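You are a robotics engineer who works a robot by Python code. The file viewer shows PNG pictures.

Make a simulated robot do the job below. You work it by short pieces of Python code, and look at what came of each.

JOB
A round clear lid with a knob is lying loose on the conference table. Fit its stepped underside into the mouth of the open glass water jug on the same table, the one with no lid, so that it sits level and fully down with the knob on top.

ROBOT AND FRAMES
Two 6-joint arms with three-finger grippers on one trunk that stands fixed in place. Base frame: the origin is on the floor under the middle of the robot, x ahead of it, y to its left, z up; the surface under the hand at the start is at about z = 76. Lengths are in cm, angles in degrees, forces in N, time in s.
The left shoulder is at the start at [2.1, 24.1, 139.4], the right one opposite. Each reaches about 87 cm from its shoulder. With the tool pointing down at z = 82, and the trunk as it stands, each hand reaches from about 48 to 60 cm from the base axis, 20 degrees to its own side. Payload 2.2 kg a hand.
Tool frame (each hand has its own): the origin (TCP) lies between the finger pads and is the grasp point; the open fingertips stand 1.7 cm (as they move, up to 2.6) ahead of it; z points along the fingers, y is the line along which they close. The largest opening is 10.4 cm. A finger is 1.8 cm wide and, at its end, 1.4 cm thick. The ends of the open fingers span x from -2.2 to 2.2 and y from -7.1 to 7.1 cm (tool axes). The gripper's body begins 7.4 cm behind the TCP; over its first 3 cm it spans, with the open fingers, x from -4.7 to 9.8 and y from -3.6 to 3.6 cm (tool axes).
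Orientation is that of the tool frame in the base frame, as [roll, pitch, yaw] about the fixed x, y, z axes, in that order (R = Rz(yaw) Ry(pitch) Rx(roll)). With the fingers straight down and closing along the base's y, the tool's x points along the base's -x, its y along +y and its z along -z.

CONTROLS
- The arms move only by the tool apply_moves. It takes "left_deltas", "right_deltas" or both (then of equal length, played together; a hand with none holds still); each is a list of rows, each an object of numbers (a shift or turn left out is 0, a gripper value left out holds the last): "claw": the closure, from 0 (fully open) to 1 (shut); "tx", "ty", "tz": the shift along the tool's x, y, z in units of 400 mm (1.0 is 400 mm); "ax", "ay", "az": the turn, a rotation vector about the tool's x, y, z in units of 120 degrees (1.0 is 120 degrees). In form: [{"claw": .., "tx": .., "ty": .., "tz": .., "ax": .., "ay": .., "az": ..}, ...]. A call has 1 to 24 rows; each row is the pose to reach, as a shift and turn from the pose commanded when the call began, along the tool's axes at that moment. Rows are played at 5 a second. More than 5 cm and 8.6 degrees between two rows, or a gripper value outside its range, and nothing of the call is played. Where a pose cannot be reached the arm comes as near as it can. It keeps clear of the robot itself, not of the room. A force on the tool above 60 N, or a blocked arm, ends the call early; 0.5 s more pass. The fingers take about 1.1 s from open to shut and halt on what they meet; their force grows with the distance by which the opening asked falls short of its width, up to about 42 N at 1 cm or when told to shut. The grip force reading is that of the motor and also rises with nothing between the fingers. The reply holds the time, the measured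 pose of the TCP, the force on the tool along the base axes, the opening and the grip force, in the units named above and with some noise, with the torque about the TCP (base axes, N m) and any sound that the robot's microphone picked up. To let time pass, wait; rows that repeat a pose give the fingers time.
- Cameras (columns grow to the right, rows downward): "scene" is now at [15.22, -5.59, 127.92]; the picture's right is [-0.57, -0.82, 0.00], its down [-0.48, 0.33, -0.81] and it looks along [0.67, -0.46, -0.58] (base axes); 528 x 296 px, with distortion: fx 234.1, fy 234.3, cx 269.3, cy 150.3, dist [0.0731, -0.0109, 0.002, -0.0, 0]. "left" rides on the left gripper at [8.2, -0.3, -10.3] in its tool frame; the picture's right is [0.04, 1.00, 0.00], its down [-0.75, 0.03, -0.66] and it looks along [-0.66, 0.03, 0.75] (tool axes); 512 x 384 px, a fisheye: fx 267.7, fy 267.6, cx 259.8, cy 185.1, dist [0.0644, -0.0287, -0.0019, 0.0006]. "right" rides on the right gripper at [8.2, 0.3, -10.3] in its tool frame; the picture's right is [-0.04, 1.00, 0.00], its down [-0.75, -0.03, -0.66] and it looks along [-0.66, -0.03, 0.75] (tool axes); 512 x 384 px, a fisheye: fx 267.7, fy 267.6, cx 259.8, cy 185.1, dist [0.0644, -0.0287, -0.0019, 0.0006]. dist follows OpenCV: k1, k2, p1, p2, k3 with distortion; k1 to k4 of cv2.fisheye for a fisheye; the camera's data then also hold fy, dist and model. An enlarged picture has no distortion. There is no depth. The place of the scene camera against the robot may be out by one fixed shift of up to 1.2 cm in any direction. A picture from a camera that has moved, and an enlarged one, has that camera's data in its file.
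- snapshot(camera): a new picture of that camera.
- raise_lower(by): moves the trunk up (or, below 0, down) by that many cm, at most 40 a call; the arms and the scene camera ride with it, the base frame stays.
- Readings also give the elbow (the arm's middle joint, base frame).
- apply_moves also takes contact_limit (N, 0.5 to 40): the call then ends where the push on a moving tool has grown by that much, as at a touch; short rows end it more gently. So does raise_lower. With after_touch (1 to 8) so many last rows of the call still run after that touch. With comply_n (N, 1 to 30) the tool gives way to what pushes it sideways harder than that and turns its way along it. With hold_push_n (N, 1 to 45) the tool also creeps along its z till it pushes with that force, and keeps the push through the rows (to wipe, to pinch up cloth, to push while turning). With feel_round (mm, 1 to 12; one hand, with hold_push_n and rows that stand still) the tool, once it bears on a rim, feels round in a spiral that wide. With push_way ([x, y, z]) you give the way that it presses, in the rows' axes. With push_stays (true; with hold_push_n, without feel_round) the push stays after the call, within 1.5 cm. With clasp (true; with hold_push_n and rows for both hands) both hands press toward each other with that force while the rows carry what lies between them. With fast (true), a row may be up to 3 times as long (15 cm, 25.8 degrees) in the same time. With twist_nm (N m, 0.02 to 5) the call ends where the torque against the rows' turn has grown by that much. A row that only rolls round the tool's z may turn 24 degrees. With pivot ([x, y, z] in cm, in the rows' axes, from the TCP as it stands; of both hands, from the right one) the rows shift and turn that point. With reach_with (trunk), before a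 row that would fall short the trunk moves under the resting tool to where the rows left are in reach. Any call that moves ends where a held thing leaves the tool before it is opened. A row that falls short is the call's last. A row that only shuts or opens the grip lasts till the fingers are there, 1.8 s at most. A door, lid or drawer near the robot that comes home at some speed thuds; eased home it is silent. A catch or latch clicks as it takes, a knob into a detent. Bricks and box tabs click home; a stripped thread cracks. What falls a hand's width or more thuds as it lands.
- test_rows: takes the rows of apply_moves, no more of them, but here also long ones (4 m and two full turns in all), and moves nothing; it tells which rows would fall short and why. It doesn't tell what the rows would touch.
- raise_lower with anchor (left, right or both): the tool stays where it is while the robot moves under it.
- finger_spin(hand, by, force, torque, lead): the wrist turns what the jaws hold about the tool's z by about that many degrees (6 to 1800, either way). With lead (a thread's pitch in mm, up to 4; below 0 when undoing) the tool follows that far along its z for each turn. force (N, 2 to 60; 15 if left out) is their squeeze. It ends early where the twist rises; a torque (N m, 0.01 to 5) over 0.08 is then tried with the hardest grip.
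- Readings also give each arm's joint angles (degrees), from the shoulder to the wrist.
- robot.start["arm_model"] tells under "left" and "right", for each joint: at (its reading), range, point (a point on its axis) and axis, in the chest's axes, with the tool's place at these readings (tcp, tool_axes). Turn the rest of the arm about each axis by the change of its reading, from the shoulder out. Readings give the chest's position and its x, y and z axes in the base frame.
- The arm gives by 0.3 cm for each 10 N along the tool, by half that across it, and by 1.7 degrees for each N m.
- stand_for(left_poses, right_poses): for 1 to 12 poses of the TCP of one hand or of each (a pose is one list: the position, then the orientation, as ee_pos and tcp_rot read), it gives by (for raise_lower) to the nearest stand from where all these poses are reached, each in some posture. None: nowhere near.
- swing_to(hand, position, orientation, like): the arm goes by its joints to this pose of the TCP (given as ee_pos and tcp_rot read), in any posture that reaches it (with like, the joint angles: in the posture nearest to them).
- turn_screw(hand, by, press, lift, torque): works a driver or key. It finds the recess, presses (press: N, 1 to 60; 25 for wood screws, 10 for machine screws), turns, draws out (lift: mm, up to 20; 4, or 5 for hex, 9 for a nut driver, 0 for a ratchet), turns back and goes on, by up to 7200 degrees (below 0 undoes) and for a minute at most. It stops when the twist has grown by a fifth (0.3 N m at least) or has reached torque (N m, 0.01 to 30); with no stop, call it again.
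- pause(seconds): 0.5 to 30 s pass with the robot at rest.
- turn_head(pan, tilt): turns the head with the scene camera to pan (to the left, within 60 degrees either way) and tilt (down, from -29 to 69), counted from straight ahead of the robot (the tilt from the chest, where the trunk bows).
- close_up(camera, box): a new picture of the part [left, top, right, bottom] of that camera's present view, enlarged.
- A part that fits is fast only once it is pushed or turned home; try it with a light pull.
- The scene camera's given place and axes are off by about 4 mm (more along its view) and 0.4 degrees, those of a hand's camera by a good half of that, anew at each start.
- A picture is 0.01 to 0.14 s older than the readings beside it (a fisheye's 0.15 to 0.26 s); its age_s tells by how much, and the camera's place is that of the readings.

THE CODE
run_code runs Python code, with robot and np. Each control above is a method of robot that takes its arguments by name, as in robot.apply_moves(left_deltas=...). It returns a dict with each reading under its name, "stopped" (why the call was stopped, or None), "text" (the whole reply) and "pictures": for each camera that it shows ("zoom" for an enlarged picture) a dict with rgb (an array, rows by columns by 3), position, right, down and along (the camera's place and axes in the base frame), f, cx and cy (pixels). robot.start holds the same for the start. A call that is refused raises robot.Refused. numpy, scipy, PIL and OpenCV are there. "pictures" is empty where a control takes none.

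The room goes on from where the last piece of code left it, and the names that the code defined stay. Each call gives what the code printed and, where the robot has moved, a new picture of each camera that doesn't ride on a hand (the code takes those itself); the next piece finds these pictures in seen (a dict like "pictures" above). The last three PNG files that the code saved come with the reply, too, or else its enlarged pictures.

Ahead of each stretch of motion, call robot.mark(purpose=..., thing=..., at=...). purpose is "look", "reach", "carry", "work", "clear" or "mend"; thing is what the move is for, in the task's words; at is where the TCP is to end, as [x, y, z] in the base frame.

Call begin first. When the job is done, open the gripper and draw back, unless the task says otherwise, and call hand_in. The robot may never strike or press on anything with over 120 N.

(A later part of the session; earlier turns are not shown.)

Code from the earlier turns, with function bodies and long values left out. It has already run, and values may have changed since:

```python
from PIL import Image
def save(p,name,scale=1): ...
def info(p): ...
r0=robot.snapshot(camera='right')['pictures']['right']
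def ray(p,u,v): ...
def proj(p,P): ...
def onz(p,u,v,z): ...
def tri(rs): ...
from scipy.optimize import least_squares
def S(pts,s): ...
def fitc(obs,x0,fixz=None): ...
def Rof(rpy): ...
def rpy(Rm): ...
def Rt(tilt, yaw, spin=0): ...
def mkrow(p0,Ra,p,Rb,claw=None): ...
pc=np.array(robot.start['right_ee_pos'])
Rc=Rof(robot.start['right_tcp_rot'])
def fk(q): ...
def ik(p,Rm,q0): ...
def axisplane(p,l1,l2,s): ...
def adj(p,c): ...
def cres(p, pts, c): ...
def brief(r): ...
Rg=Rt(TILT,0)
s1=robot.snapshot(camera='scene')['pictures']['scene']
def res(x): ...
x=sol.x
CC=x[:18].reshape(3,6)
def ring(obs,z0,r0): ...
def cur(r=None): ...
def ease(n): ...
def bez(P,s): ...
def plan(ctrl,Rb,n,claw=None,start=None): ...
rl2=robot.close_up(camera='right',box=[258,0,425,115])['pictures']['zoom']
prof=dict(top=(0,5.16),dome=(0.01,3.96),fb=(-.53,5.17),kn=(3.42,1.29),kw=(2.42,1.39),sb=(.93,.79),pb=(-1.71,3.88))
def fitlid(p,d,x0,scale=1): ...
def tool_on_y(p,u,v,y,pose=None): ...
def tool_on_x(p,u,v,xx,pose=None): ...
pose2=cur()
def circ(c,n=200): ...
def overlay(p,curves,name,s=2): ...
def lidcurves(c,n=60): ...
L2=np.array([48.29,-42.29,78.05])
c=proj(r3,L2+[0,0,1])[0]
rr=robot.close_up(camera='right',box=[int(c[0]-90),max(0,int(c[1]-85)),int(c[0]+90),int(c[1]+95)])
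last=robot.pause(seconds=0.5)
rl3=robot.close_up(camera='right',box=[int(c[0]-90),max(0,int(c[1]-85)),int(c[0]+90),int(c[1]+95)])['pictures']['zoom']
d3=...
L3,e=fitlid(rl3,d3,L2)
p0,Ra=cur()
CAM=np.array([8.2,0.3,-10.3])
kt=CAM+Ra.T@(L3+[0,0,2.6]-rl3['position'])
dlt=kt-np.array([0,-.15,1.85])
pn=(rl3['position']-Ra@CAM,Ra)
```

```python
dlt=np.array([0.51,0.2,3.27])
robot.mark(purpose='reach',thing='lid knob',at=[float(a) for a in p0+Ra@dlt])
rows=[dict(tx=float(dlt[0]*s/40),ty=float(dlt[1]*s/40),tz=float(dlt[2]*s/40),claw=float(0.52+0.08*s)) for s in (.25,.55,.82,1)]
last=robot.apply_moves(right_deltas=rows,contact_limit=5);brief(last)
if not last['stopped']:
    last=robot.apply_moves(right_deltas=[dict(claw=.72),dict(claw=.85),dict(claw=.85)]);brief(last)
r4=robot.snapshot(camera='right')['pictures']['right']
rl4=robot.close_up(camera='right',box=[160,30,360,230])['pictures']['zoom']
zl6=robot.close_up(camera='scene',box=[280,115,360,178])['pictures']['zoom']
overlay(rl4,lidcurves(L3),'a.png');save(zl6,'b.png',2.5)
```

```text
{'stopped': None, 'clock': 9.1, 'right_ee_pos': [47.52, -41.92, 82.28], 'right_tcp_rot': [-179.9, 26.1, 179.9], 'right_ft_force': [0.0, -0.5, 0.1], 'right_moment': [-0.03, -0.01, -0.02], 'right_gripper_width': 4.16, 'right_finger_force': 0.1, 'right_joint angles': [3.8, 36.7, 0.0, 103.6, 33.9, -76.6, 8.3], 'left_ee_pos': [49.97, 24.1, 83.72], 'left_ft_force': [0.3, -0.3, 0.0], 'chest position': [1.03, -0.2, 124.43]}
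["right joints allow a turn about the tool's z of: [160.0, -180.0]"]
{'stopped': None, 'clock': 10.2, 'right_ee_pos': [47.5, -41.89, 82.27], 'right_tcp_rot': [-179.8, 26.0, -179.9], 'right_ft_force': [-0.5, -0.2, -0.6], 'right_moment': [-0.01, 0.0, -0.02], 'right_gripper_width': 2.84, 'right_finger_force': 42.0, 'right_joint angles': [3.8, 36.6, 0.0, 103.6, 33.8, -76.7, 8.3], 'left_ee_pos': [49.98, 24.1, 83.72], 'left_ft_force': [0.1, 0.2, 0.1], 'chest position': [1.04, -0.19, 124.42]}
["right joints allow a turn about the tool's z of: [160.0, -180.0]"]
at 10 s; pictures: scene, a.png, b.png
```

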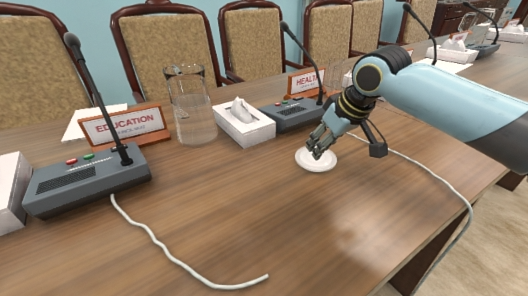

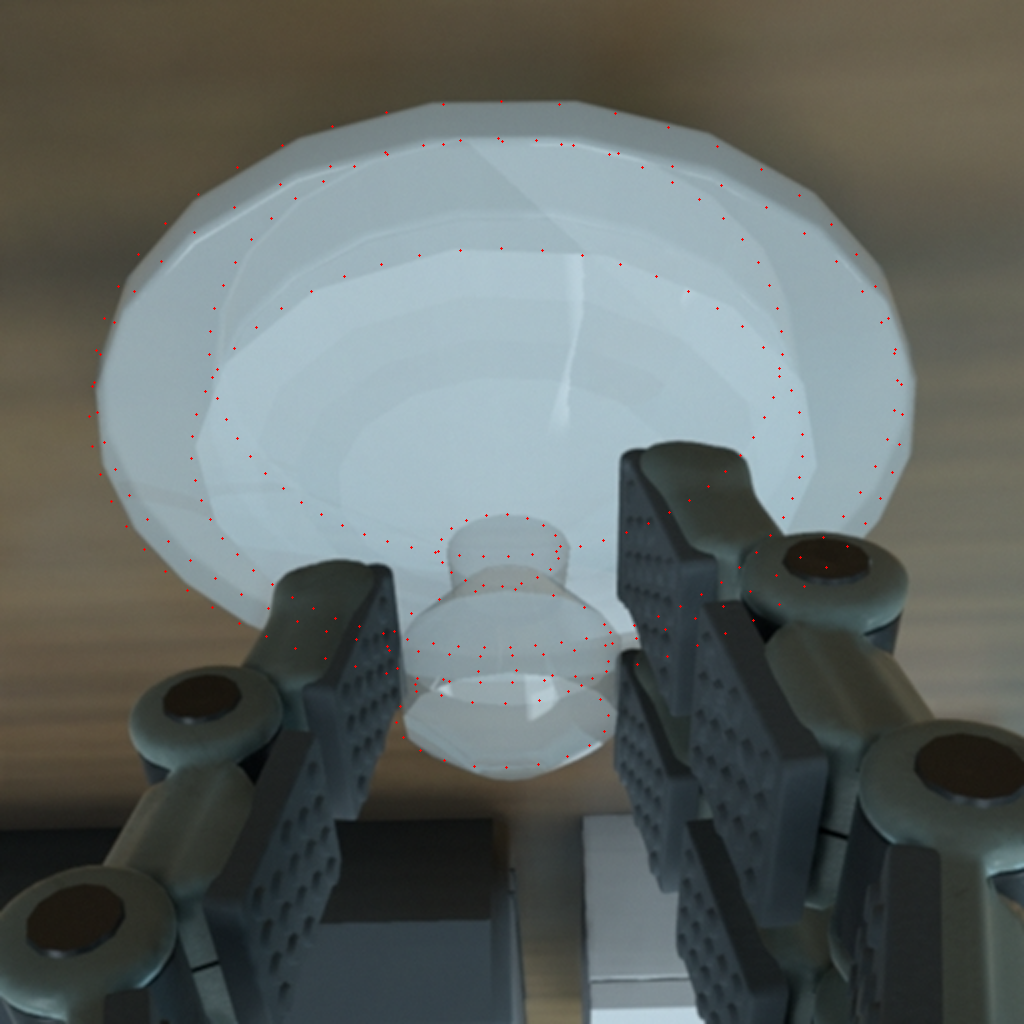

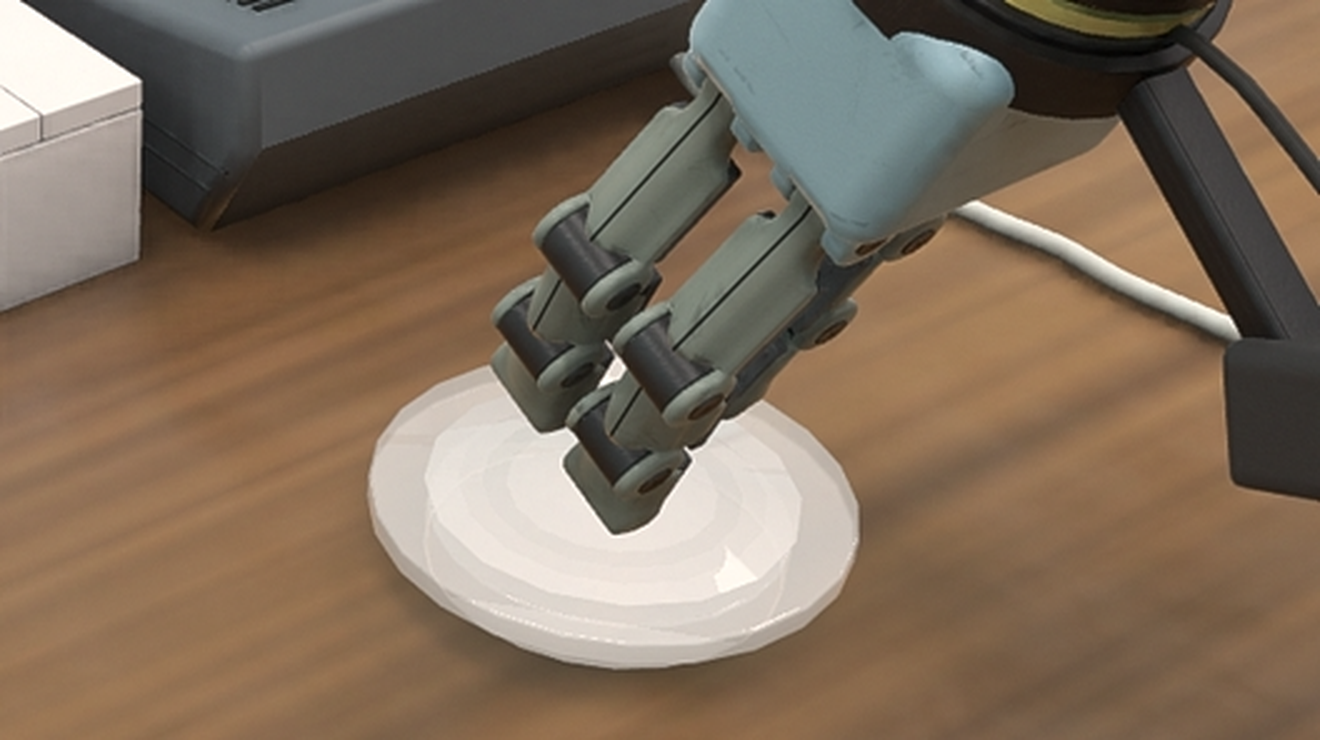

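```python
p0,Ra=cur();off=L3-p0;print(off)
Jc=np.array([76.7,-21.85,96.0])
hov=Jc+[0,0,1.71+2.5]-off
ctrl=[p0+[0,0,16],[58,-34,107.5],hov+[-3,-2.2,2.5],hov]
P=np.array(bez([p0]+ctrl,np.linspace(0,1,40)))+off
print([(round(float(np.hypot(*(p[:2]-Jc[:2]))),1),round(float(p[2]-1.71),1)) for p in P[::3]])
rows=plan(ctrl,Rg,18)
t=robot.test_rows(right_deltas=rows+[mkrow(p0,Ra,hov+[.8,0,-4.2],Rg)]);print(t['text'])
if 'every row' in t['text']:
    robot.mark(purpose='carry',thing='lid to the mouth of the open water jug',at=[float(a) for a in hov-[0,0,3.7]])
    last=robot.apply_moves(right_deltas=rows);brief(last);print(hov)
    last=robot.pause(seconds=0.5);brief(last)
    r5=robot.snapshot(camera='right')['pictures']['right']
    rl5=robot.close_up(camera='right',box=[160,0,360,200])['pictures']['zoom']
    zr5=robot.close_up(camera='scene',box=[150,40,218,84])['pictures']['zoom']
    save(r5,'a.png',2);save(rl5,'b.png',2);save(zr5,'c.png',2.5)
```

```text
[ 0.98 -0.24 -4.22]
[(34.8, 76.3), (34.5, 80.0), (33.6, 83.6), (32.2, 87.0), (30.1, 90.0), (27.6, 92.7), (24.6, 94.9), (21.4, 96.7), (18.0, 98.0), (14.5, 99.0), (10.8, 99.6), (7.2, 99.8), (3.5, 99.6), (0.0, 98.5)]
every row is in reach
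{'stopped': None, 'clock': 14.3, 'right_ee_pos': [75.71, -21.58, 104.49], 'right_tcp_rot': [-179.9, 25.9, -179.8], 'right_ft_force': [-0.4, 1.1, -0.5], 'right_moment': [0.0, 0.01, -0.02], 'right_gripper_width': 2.84, 'right_finger_force': 42.1, 'right_joint angles': [70.6, -2.4, 0.0, 44.0, -1.7, -86.4, 1.7], 'left_ee_pos': [49.99, 24.1, 83.7], 'left_ft_force': [-0.1, 0.4, 0.4], 'chest position': [1.06, -0.19, 124.42]}
["right joints allow a turn about the tool's z of: [170.0, -170.0]"]
[ 75.72 -21.61 104.43]
{'stopped': None, 'clock': 14.8, 'right_ee_pos': [75.78, -21.69, 104.42], 'right_tcp_rot': [179.9, 25.8, 180.0], 'right_ft_force': [0.3, 0.2, -0.4], 'right_moment': [0.02, 0.0, -0.01], 'right_gripper_width': 2.84, 'right_finger_force': 41.7, 'right_joint angles': [70.6, -2.4, 0.0, 43.8, -1.7, -86.3, 1.7], 'left_ee_pos': [50.0, 24.11, 83.71], 'left_ft_force': [-0.1, 0.0, 0.3], 'chest position': [1.06, -0.18, 124.42]}
at 15 s; pictures: scene, a.png, b.png, c.png
```

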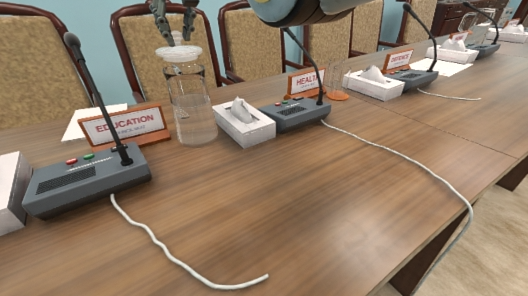

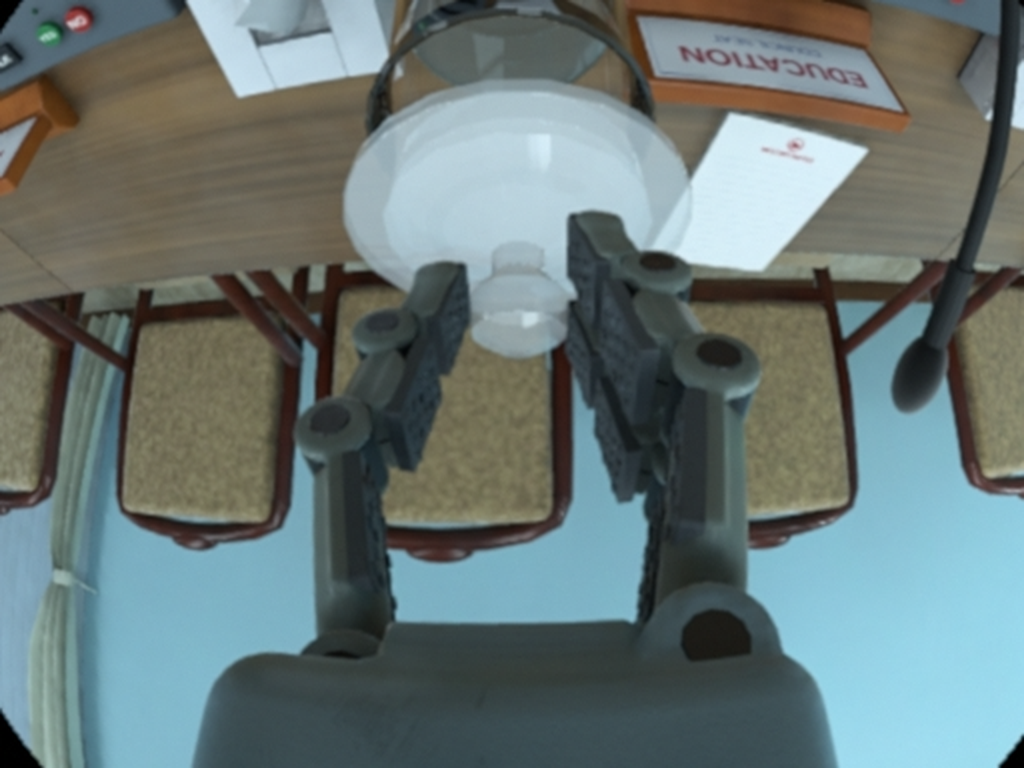

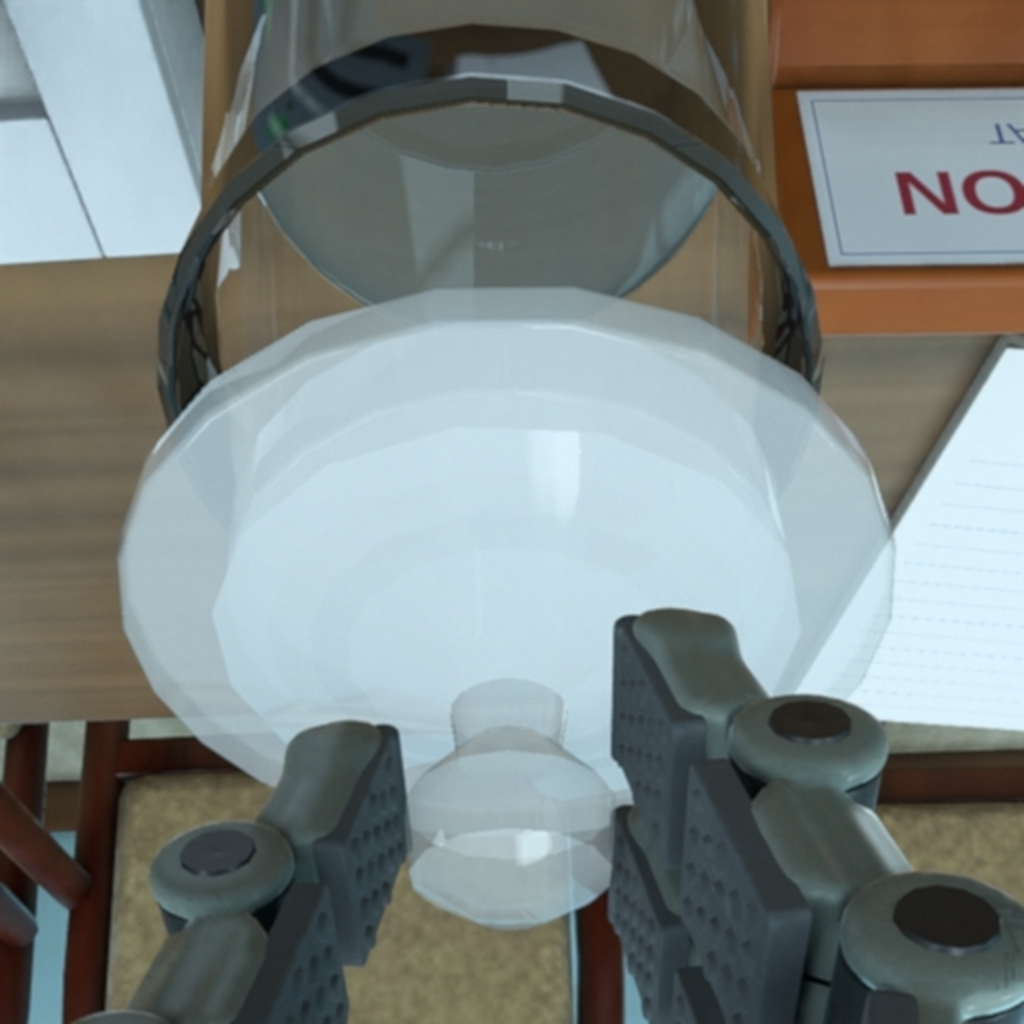

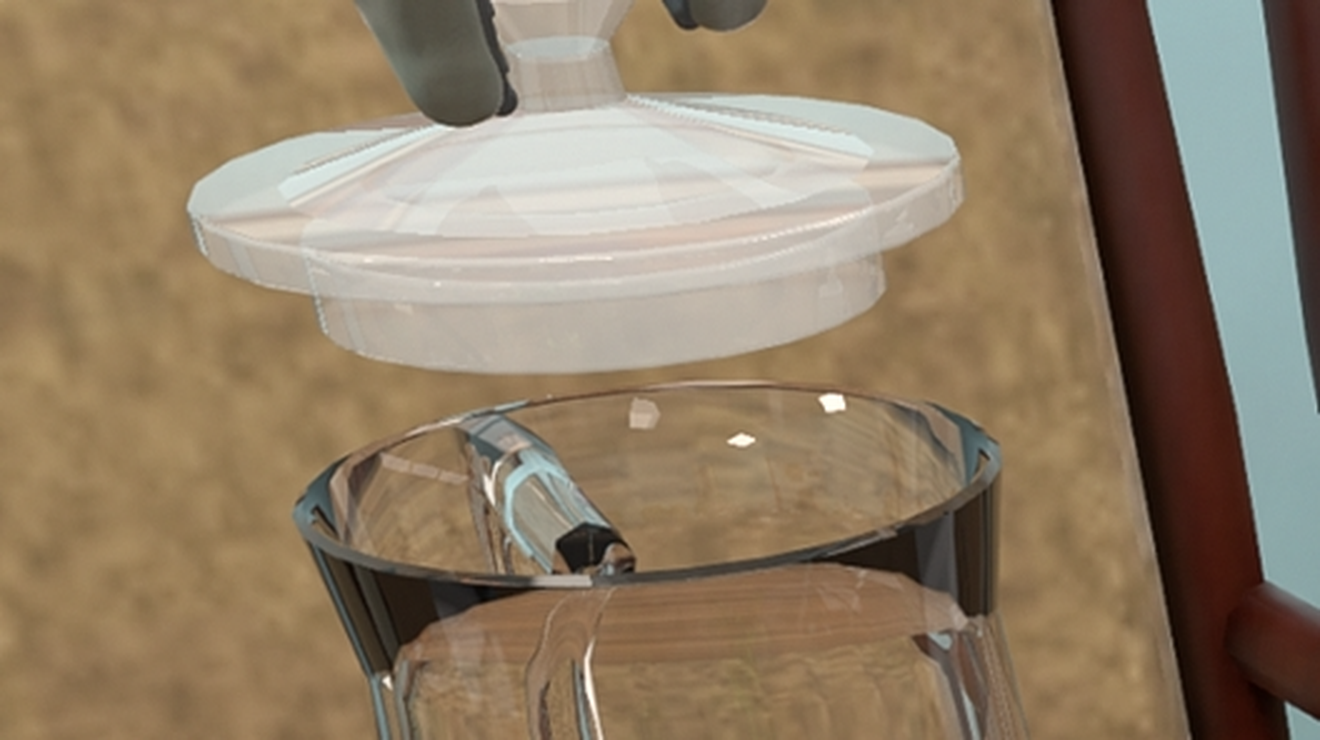

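```python
def cres3(p,pts,c,nrm,r):
    out=[]
    for u,v in pts:
        o,d=ray(p,u,v);P=o+d*((c-o)@nrm)/(d@nrm);e=P-c;rr=np.linalg.norm(e);e/=rr
        t=np.cross(nrm,e);n=np.cross(t,d);n/=np.linalg.norm(n);out.append((rr-r)*abs(n@e))
    return np.array(out)
def nrmv(a,b):
    n=np.array([np.tan(np.radians(a)),np.tan(np.radians(b)),1]);return n/np.linalg.norm(n)
def lidres(p,d,y):
    n=nrmv(y[3],y[4]);return np.concatenate([cres3(p,pts,y[:3]+n*prof[k][0],n,prof[k][1]) for k,pts in d.items()])
d5=dict(top=S([(124,630),(156,692),(212,748),(277,787),(862,682),(889,620),(889,555),(865,485),(822,425),(765,380),(675,340),(570,321),(440,321),(320,347),(222,393),(160,455),(124,555)],2),
 fb=S([(213,378),(308,321),(432,289),(575,287),(700,319),(797,372),(862,447)],2),
 dome=S([(213,612),(238,530),(322,463),(450,427),(598,430),(716,476),(785,550),(800,630),(232,675)],2),
 kn=S([(411,873),(425,851),(460,835),(500,828),(545,831),(585,845),(607,864)],2),
 kw=S([(408,800),(420,775),(455,757),(510,751),(560,757),(598,775),(612,797)],2),
 sb=S([(451,708),(462,690),(485,680),(515,679),(545,686),(564,705)],2))
rim_r5=S([(158,385),(160,320),(178,260),(213,200),(268,148),(335,108),(410,83),(490,77),(563,82),(640,106),(715,150),(772,212),(808,275),(821,335),(820,385)],2)
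rimi_r5=S([(240,202),(290,160),(340,133),(410,108),(490,100),(562,104),(660,143),(715,183),(765,245)],2)
ds5=dict(top=S([(188,207),(197,183),(232,159),(300,136),(770,93),(860,103),(920,120),(952,140),(958,160),(925,184),(850,210),(750,240),(610,258),(460,261),(330,255),(240,240)],2.5),
 fb=S([(203,250),(222,271),(270,288),(350,300),(450,304),(600,299),(720,286),(820,267),(890,248),(945,222),(963,198)],2.5),
 pb=S([(325,333),(360,355),(430,369),(520,374),(620,370),(720,358),(800,339),(860,314),(885,290)],2.5))
rim_s5=S([(293,517),(303,493),(345,457),(420,425),(510,402),(600,388),(700,380),(800,383),(920,398),(975,422),(999,445),(998,475),(950,513),(870,545),(780,568),(680,581),(580,587),(480,586),(400,575),(335,555),(305,538)],2.5)
cs=CC[0]+x[28:34]
def rs(y):
    ps_=adj(zr5,cs+np.r_[y[9:12],0,0,0])
    return np.r_[lidres(rl5,d5,y[:5])/.03,lidres(ps_,ds5,y[:5])/.04,cres(rl5,rim_r5,y[5:9])/.03,cres(ps_,rim_s5,y[5:9])/.04,y[9:12]/.4]
s5=least_squares(rs,np.r_[76.7,-21.85,100.2,0,0,76.7,-22,96,4.97,0,0,0]);y=s5.x
print('lid',y[:5],'rim',y[5:9],'shift',y[9:],s5.cost,len(s5.fun));print(np.sqrt(np.diag(np.linalg.inv(s5.jac.T@s5.jac))))
print('hand only',least_squares(lambda y:lidres(rl5,d5,y),y[:5]).x,'on table',least_squares(lambda y:lidres(rl3,d3,y),np.r_[L3,0,0]).x)
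print('scene only',least_squares(lambda y:lidres(adj(zr5,cs),ds5,y),y[:5]).x)
print('rim tilt scene',least_squares(lambda q:cres3(adj(zr5,cs),rim_s5,q[:3],nrmv(q[3],q[4]),y[8]),np.r_[y[5:8],0,0]).x)
print('inner r',least_squares(lambda q:cres(rl5,rimi_r5,[*y[5:8],q[0]]),[4.6]).x)
```

```text
lid [ 76.52 -21.71 100.37   0.39  -0.35] rim [ 76.58 -21.87  96.09   4.97] shift [-0.23 -0.14  0.  ] 40.52767795508278 128
[0.02 0.01 0.02 0.15 0.11 0.03 0.01 0.03 0.02 0.14 0.04 0.04]
hand only [ 76.52 -21.7  100.38   0.3   -0.69] on table [ 48.46 -42.13  78.05   0.35   0.1 ]
scene only [ 76.95 -21.62 100.33   0.29  -0.05]
rim tilt scene [ 76.88 -21.76  96.07  -0.28   0.12]
inner r [4.72]
at 15 s; pictures: none, as the robot has not moved
```

```python
p0,Ra=cur();Jf=y[5:9].copy();L5=y[:3].copy();p5=p0.copy()
dxy=Jf[:2]-L5[:2]
dz=[.4,.9,1.4,1.9,2.4,2.8,3.1,3.35,3.55,3.7,3.82,3.94,4.06,4.18]
rows=[mkrow(p0,Ra,p0+np.r_[dxy*min(1,d/1.4),-d],Ra) for d in dz]
robot.mark(purpose='carry',thing='lid into the mouth of the open water jug',at=[float(a) for a in p0+np.r_[dxy,-3.75]])
last=robot.apply_moves(right_deltas=rows,contact_limit=3.5);brief(last)
last=robot.pause(seconds=0.5);brief(last);print(cur()[0]-p5)
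rl6=robot.close_up(camera='right',box=[160,0,360,200])['pictures']['zoom']
zr6=robot.close_up(camera='scene',box=[152,46,216,90])['pictures']['zoom']
save(rl6,'a.png',2);save(zr6,'b.png',2.5)
cs2=cs+np.r_[y[9:12],0,0,0]
overlay(adj(zr6,cs2),lidcurves(Jf[:3]+[0,0,.53]),'c.png',2.5)
```

```text
{'stopped': "stopped in row 13 (right hand): the force on the tool changed by as much as was asked; the commanded pose now lies on the row's line, as far along as the tool got", 'clock': 17.9, 'right_ee_pos': [75.92, -21.76, 100.88], 'right_tcp_rot': [-179.8, 25.8, 179.9], 'right_ft_force': [-0.8, 0.3, 2.3], 'right_moment': [-0.1, -0.04, -0.02], 'right_gripper_width': 2.84, 'right_finger_force': 42.2, 'right_joint angles': [68.0, -2.3, 0.0, 42.2, -1.8, -82.0, 1.7], 'left_ee_pos': [50.0, 24.12, 83.68], 'left_ft_force': [0.6, -0.2, 0.0], 'chest position': [1.04, -0.17, 124.42]}
["right joints allow a turn about the tool's z of: [170.0, -170.0]", "stopped in row 13 (right hand): the force on the tool changed by as much as was asked; the commanded pose now lies on the row's line, as far along as the tool got"]
{'stopped': None, 'clock': 18.5, 'right_ee_pos': [75.82, -21.81, 100.75], 'right_tcp_rot': [180.0, 26.0, -179.8], 'right_ft_force': [-0.1, 0.4, 2.1], 'right_moment': [-0.07, -0.08, 0.07], 'right_gripper_width': 2.84, 'right_finger_force': 42.1, 'right_joint angles': [67.7, -2.3, 0.0, 42.9, -1.8, -82.3, 1.5], 'left_ee_pos': [50.15, 24.1, 83.73], 'left_ft_force': [-0.3, 0.2, 0.1], 'chest position': [1.05, -0.17, 124.43]}
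[ 0.04 -0.12 -3.67]
at 18 s; pictures: scene, a.png, b.png, c.png
```

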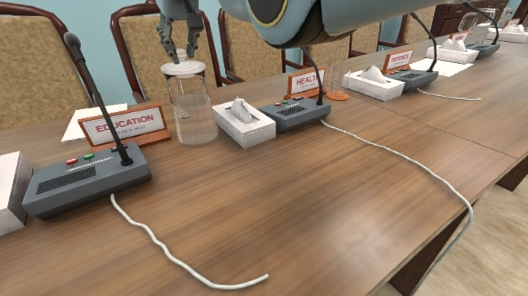

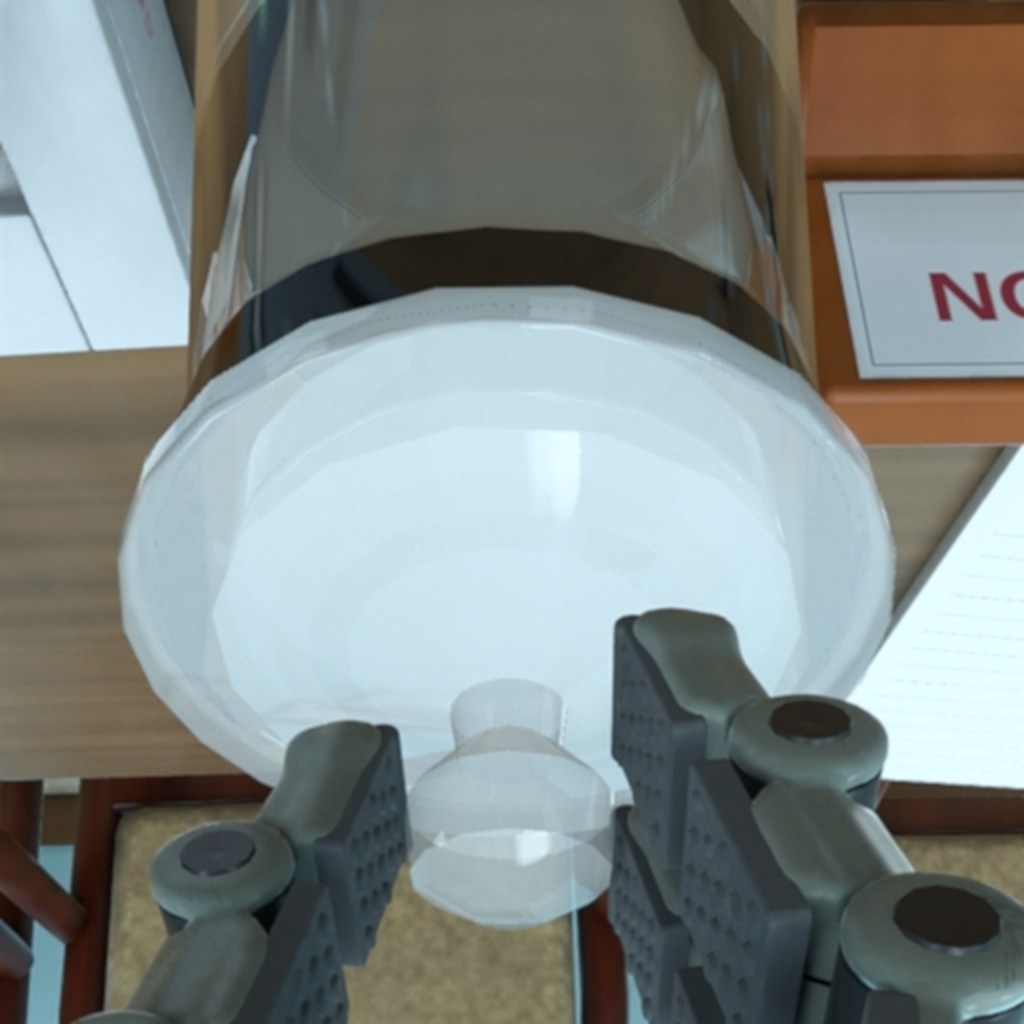

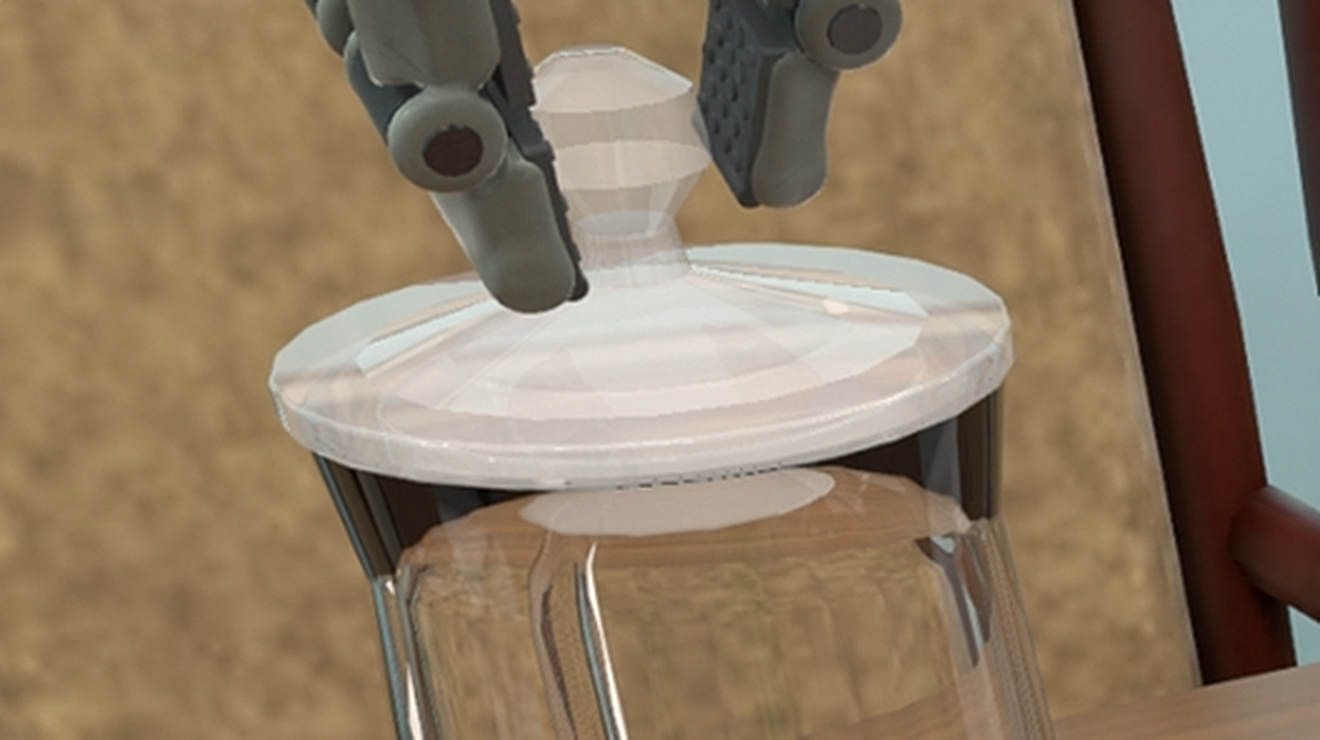

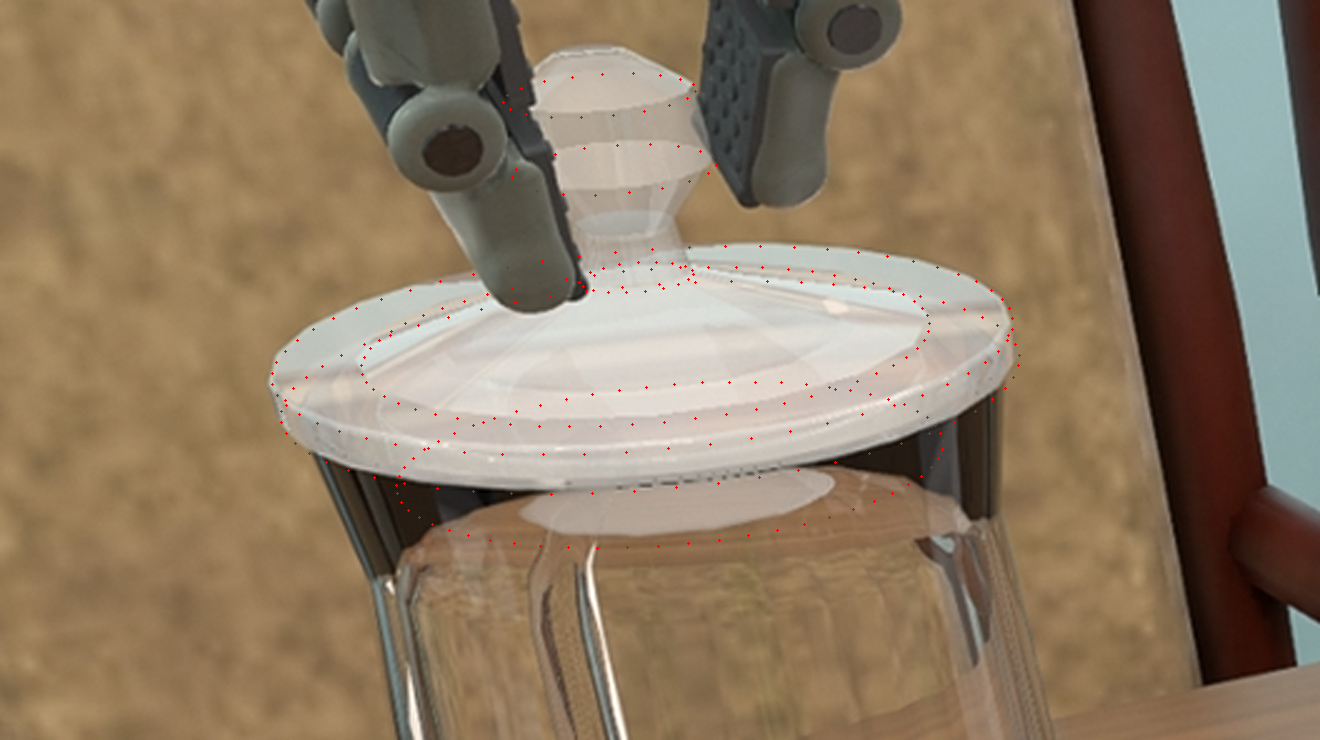

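```python
p0,Ra=cur()
robot.mark(purpose='work',thing='press the lid fully down in the jug mouth',at=[float(a) for a in p0-[0,0,.1]])
rows=[mkrow(p0,Ra,p0-[0,0,d],Ra) for d in (.1,.2,.2,.2)]
last=robot.apply_moves(right_deltas=rows,contact_limit=10);brief(last);print(cur()[0]-p5)
zr7=robot.close_up(camera='scene',box=[152,46,216,90])['pictures']['zoom']
overlay(adj(zr7,cs2),lidcurves(Jf[:3]+[0,0,.53]),'c.png',2.5)
```

```text
{'stopped': None, 'clock': 19.4, 'right_ee_pos': [75.82, -21.83, 100.75], 'right_tcp_rot': [180.0, 26.0, -179.9], 'right_ft_force': [0.9, 1.0, 5.3], 'right_moment': [-0.12, 0.0, 0.01], 'right_gripper_width': 2.84, 'right_finger_force': 41.5, 'right_joint angles': [67.7, -2.2, 0.0, 42.8, -1.8, -82.2, 1.5], 'left_ee_pos': [50.13, 24.13, 83.74], 'left_ft_force': [0.5, 0.2, -0.2], 'chest position': [1.02, -0.14, 124.43]}
["right joints allow a turn about the tool's z of: [170.0, -170.0]"]
[ 0.04 -0.14 -3.67]
at 19 s; pictures: scene, c.png
```

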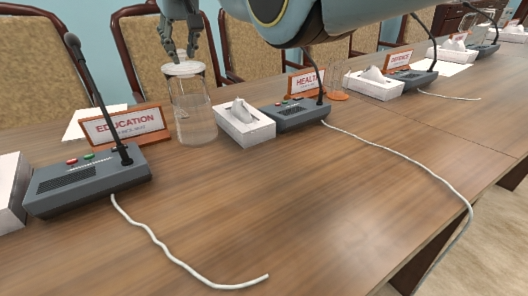

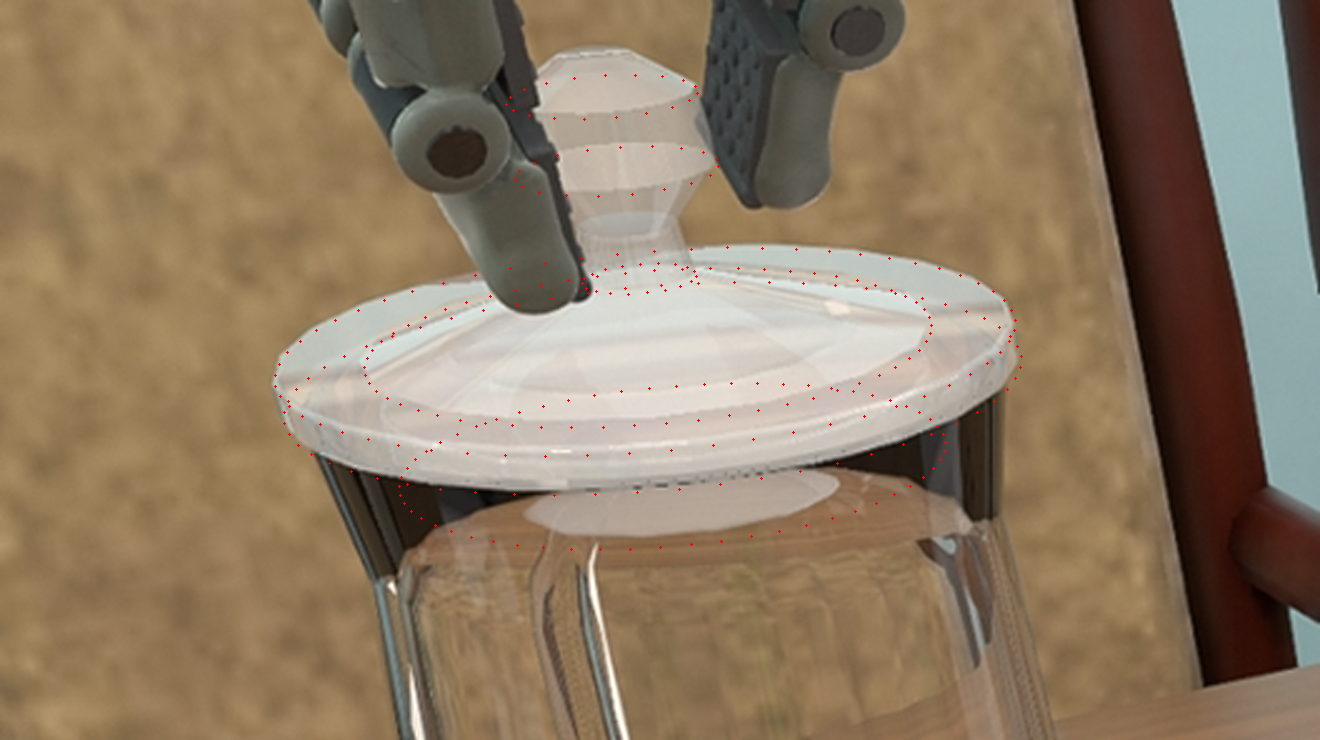

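```python
p0,Ra=cur();end=p0+[-15,-3,10]
robot.mark(purpose='clear',thing='lid on the water jug',at=[float(a) for a in end])
up=p0+[0,0,.2]
rows=[mkrow(p0,Ra,up,Ra),mkrow(p0,Ra,up,Ra,.55)]
s=ease(9)
for p,a in zip(bez([up,up+[-2,0,7],end],s),s): rows.append(mkrow(p0,Ra,p,Ra,max(0,.55*(1-1.3*a))))
t=robot.test_rows(right_deltas=rows);print(t['text'])
if 'every row' in t['text']:
    last=robot.apply_moves(right_deltas=rows);brief(last)
    last=robot.pause(seconds=1.0)
    zr8=robot.close_up(camera='scene',box=[152,46,216,90])['pictures']['zoom']
    r8=robot.snapshot(camera='right')['pictures']['right'];s8=robot.snapshot(camera='scene')['pictures']['scene']
    c=proj(r8,Jf[:3])[0]
    rl8=robot.close_up(camera='right',box=[int(c[0]-60),int(c[1]-60),int(c[0]+60),int(c[1]+60)])['pictures']['zoom']
    overlay(adj(zr8,cs2),lidcurves(Jf[:3]+[0,0,.53]),'a.png',2.5);save(rl8,'b.png',2)
    Image.fromarray(np.vstack([s1['rgb'],s8['rgb']]).astype(np.uint8)).resize((1056,1184),Image.LANCZOS).save('c.png')
```

```text
right hand would fall short: row 9, 10, 11 (row 9: joint 5 at its end (1 is at the shoulder); short by 0.4 cm and 0.0 degrees; the last pose is in reach with the trunk moved by 5.0 cm; with reach_with the robot looks for a place from which the rows are in reach)
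at 19 s; pictures: scene
```

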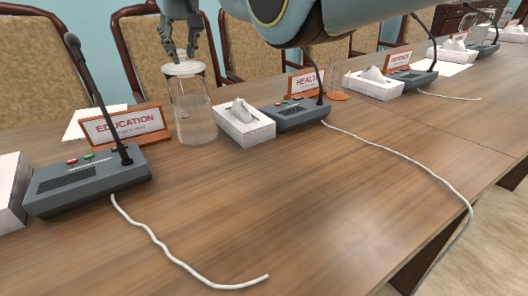

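```python
end=p0+[-14,-3,7];s=ease(8)
rows=[mkrow(p0,Ra,up,Ra),mkrow(p0,Ra,up,Ra,.55)]
for p,a in zip(bez([up,up+[-1.5,0,6.5],end],s),s): rows.append(mkrow(p0,Ra,p,Rt(26+9*a*a,0),max(0,.55*(1-1.3*a))))
t=robot.test_rows(right_deltas=rows);print(t['text'])
if 'every row' in t['text']:
    robot.mark(purpose='clear',thing='lid on the water jug',at=[float(a) for a in end])
    last=robot.apply_moves(right_deltas=rows);brief(last)
    last=robot.pause(seconds=0.5)
    zr8=robot.close_up(camera='scene',box=[152,46,216,90])['pictures']['zoom']
    r8=robot.snapshot(camera='right')['pictures']['right'];s8=robot.snapshot(camera='scene')['pictures']['scene']
    c=proj(r8,Jf[:3])[0]
    rl8=robot.close_up(camera='right',box=[int(c[0]-65),int(c[1]-65),int(c[0]+65),int(c[1]+65)])['pictures']['zoom']
    overlay(adj(zr8,cs2),lidcurves(Jf[:3]+[0,0,.53]),'a.png',2.5);save(rl8,'b.png',2)
    Image.fromarray(np.vstack([s1['rgb'],s8['rgb']]).astype(np.uint8)).resize((1056,1184),Image.LANCZOS).save('c.png')
```

```text
every row is in reach
{'stopped': None, 'clock': 22.2, 'right_ee_pos': [62.02, -24.64, 107.56], 'right_tcp_rot': [-179.9, 35.0, -179.8], 'right_ft_force': [-0.6, -0.8, 0.2], 'right_moment': [-0.02, -0.01, -0.01], 'right_gripper_width': 10.41, 'right_finger_force': 0.0, 'right_joint angles': [45.0, 1.0, 0.0, 101.0, 1.2, -108.8, 0.2], 'left_ee_pos': [50.16, 24.1, 83.74], 'left_ft_force': [-0.5, -0.6, -0.5], 'chest position': [1.06, -0.17, 124.43]}
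["right joints allow a turn about the tool's z of: [170.0, -170.0]"]
at 23 s; pictures: scene, a.png, b.png, c.png
```

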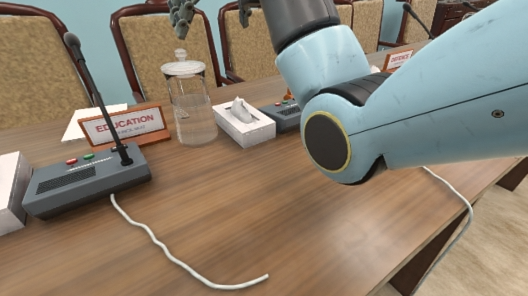

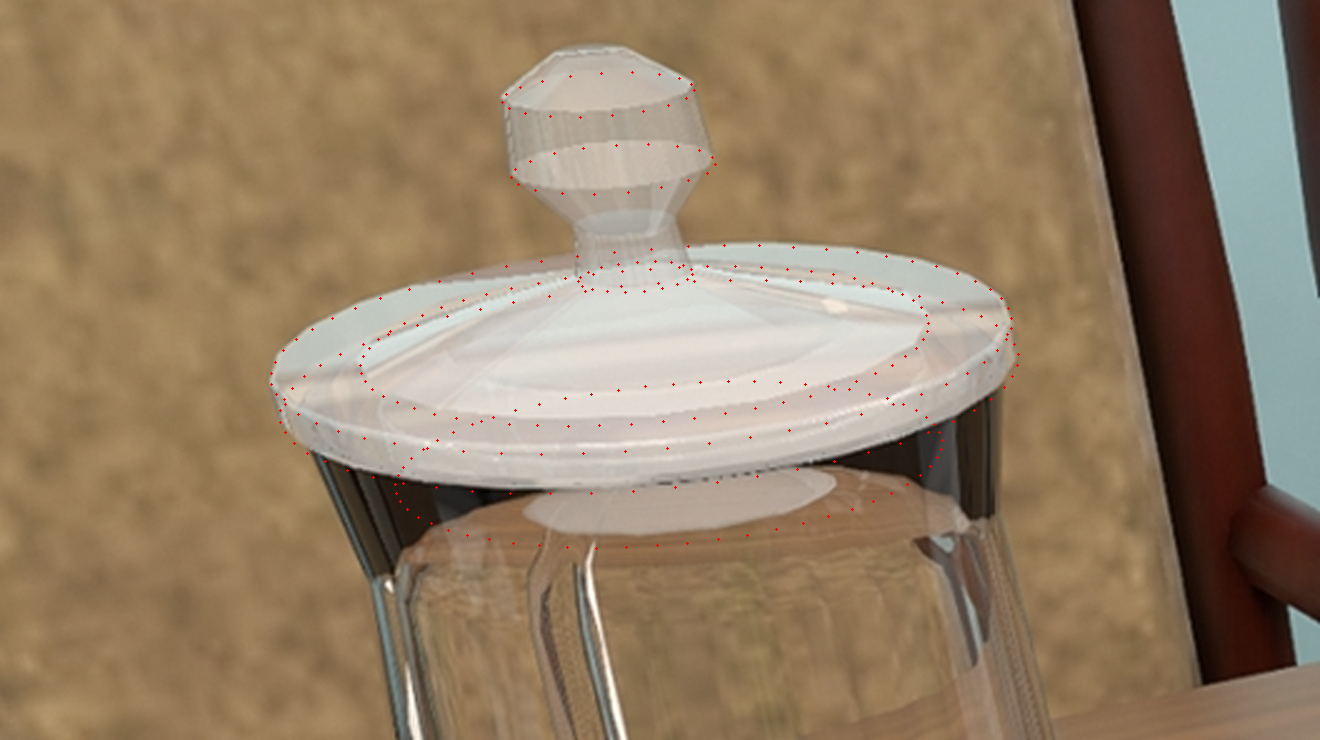

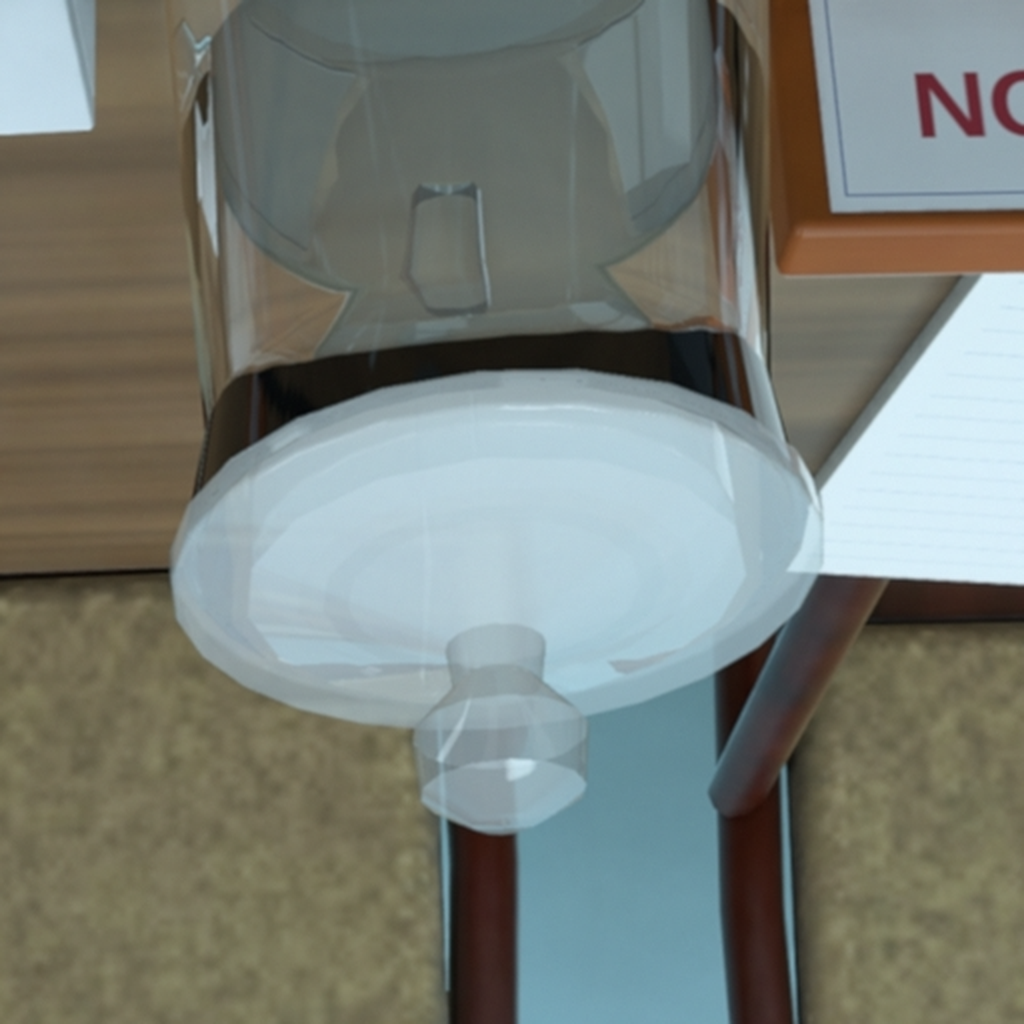

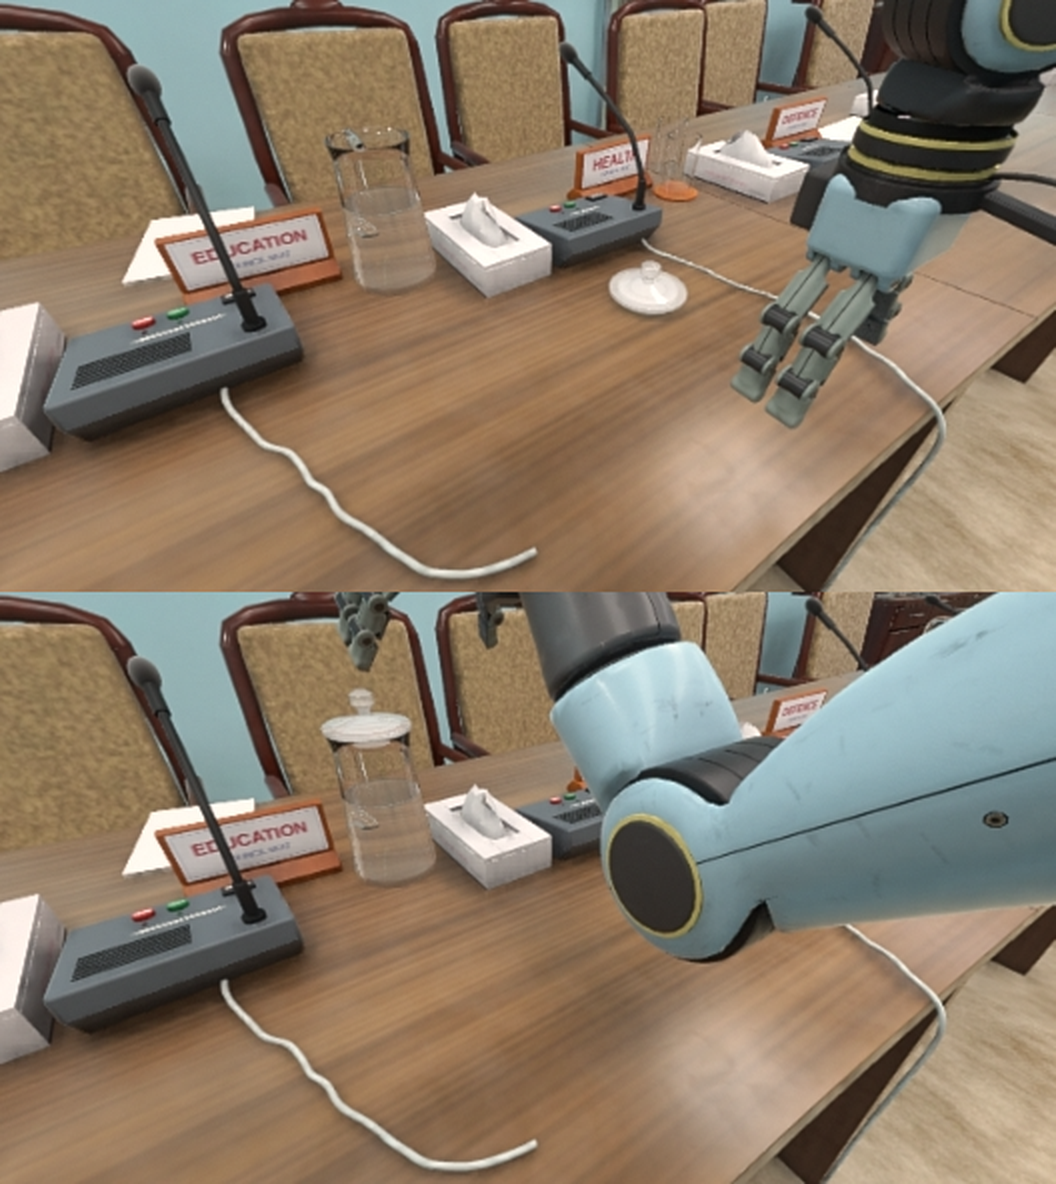

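Request:
hand_in()

```text
Handed in.
```

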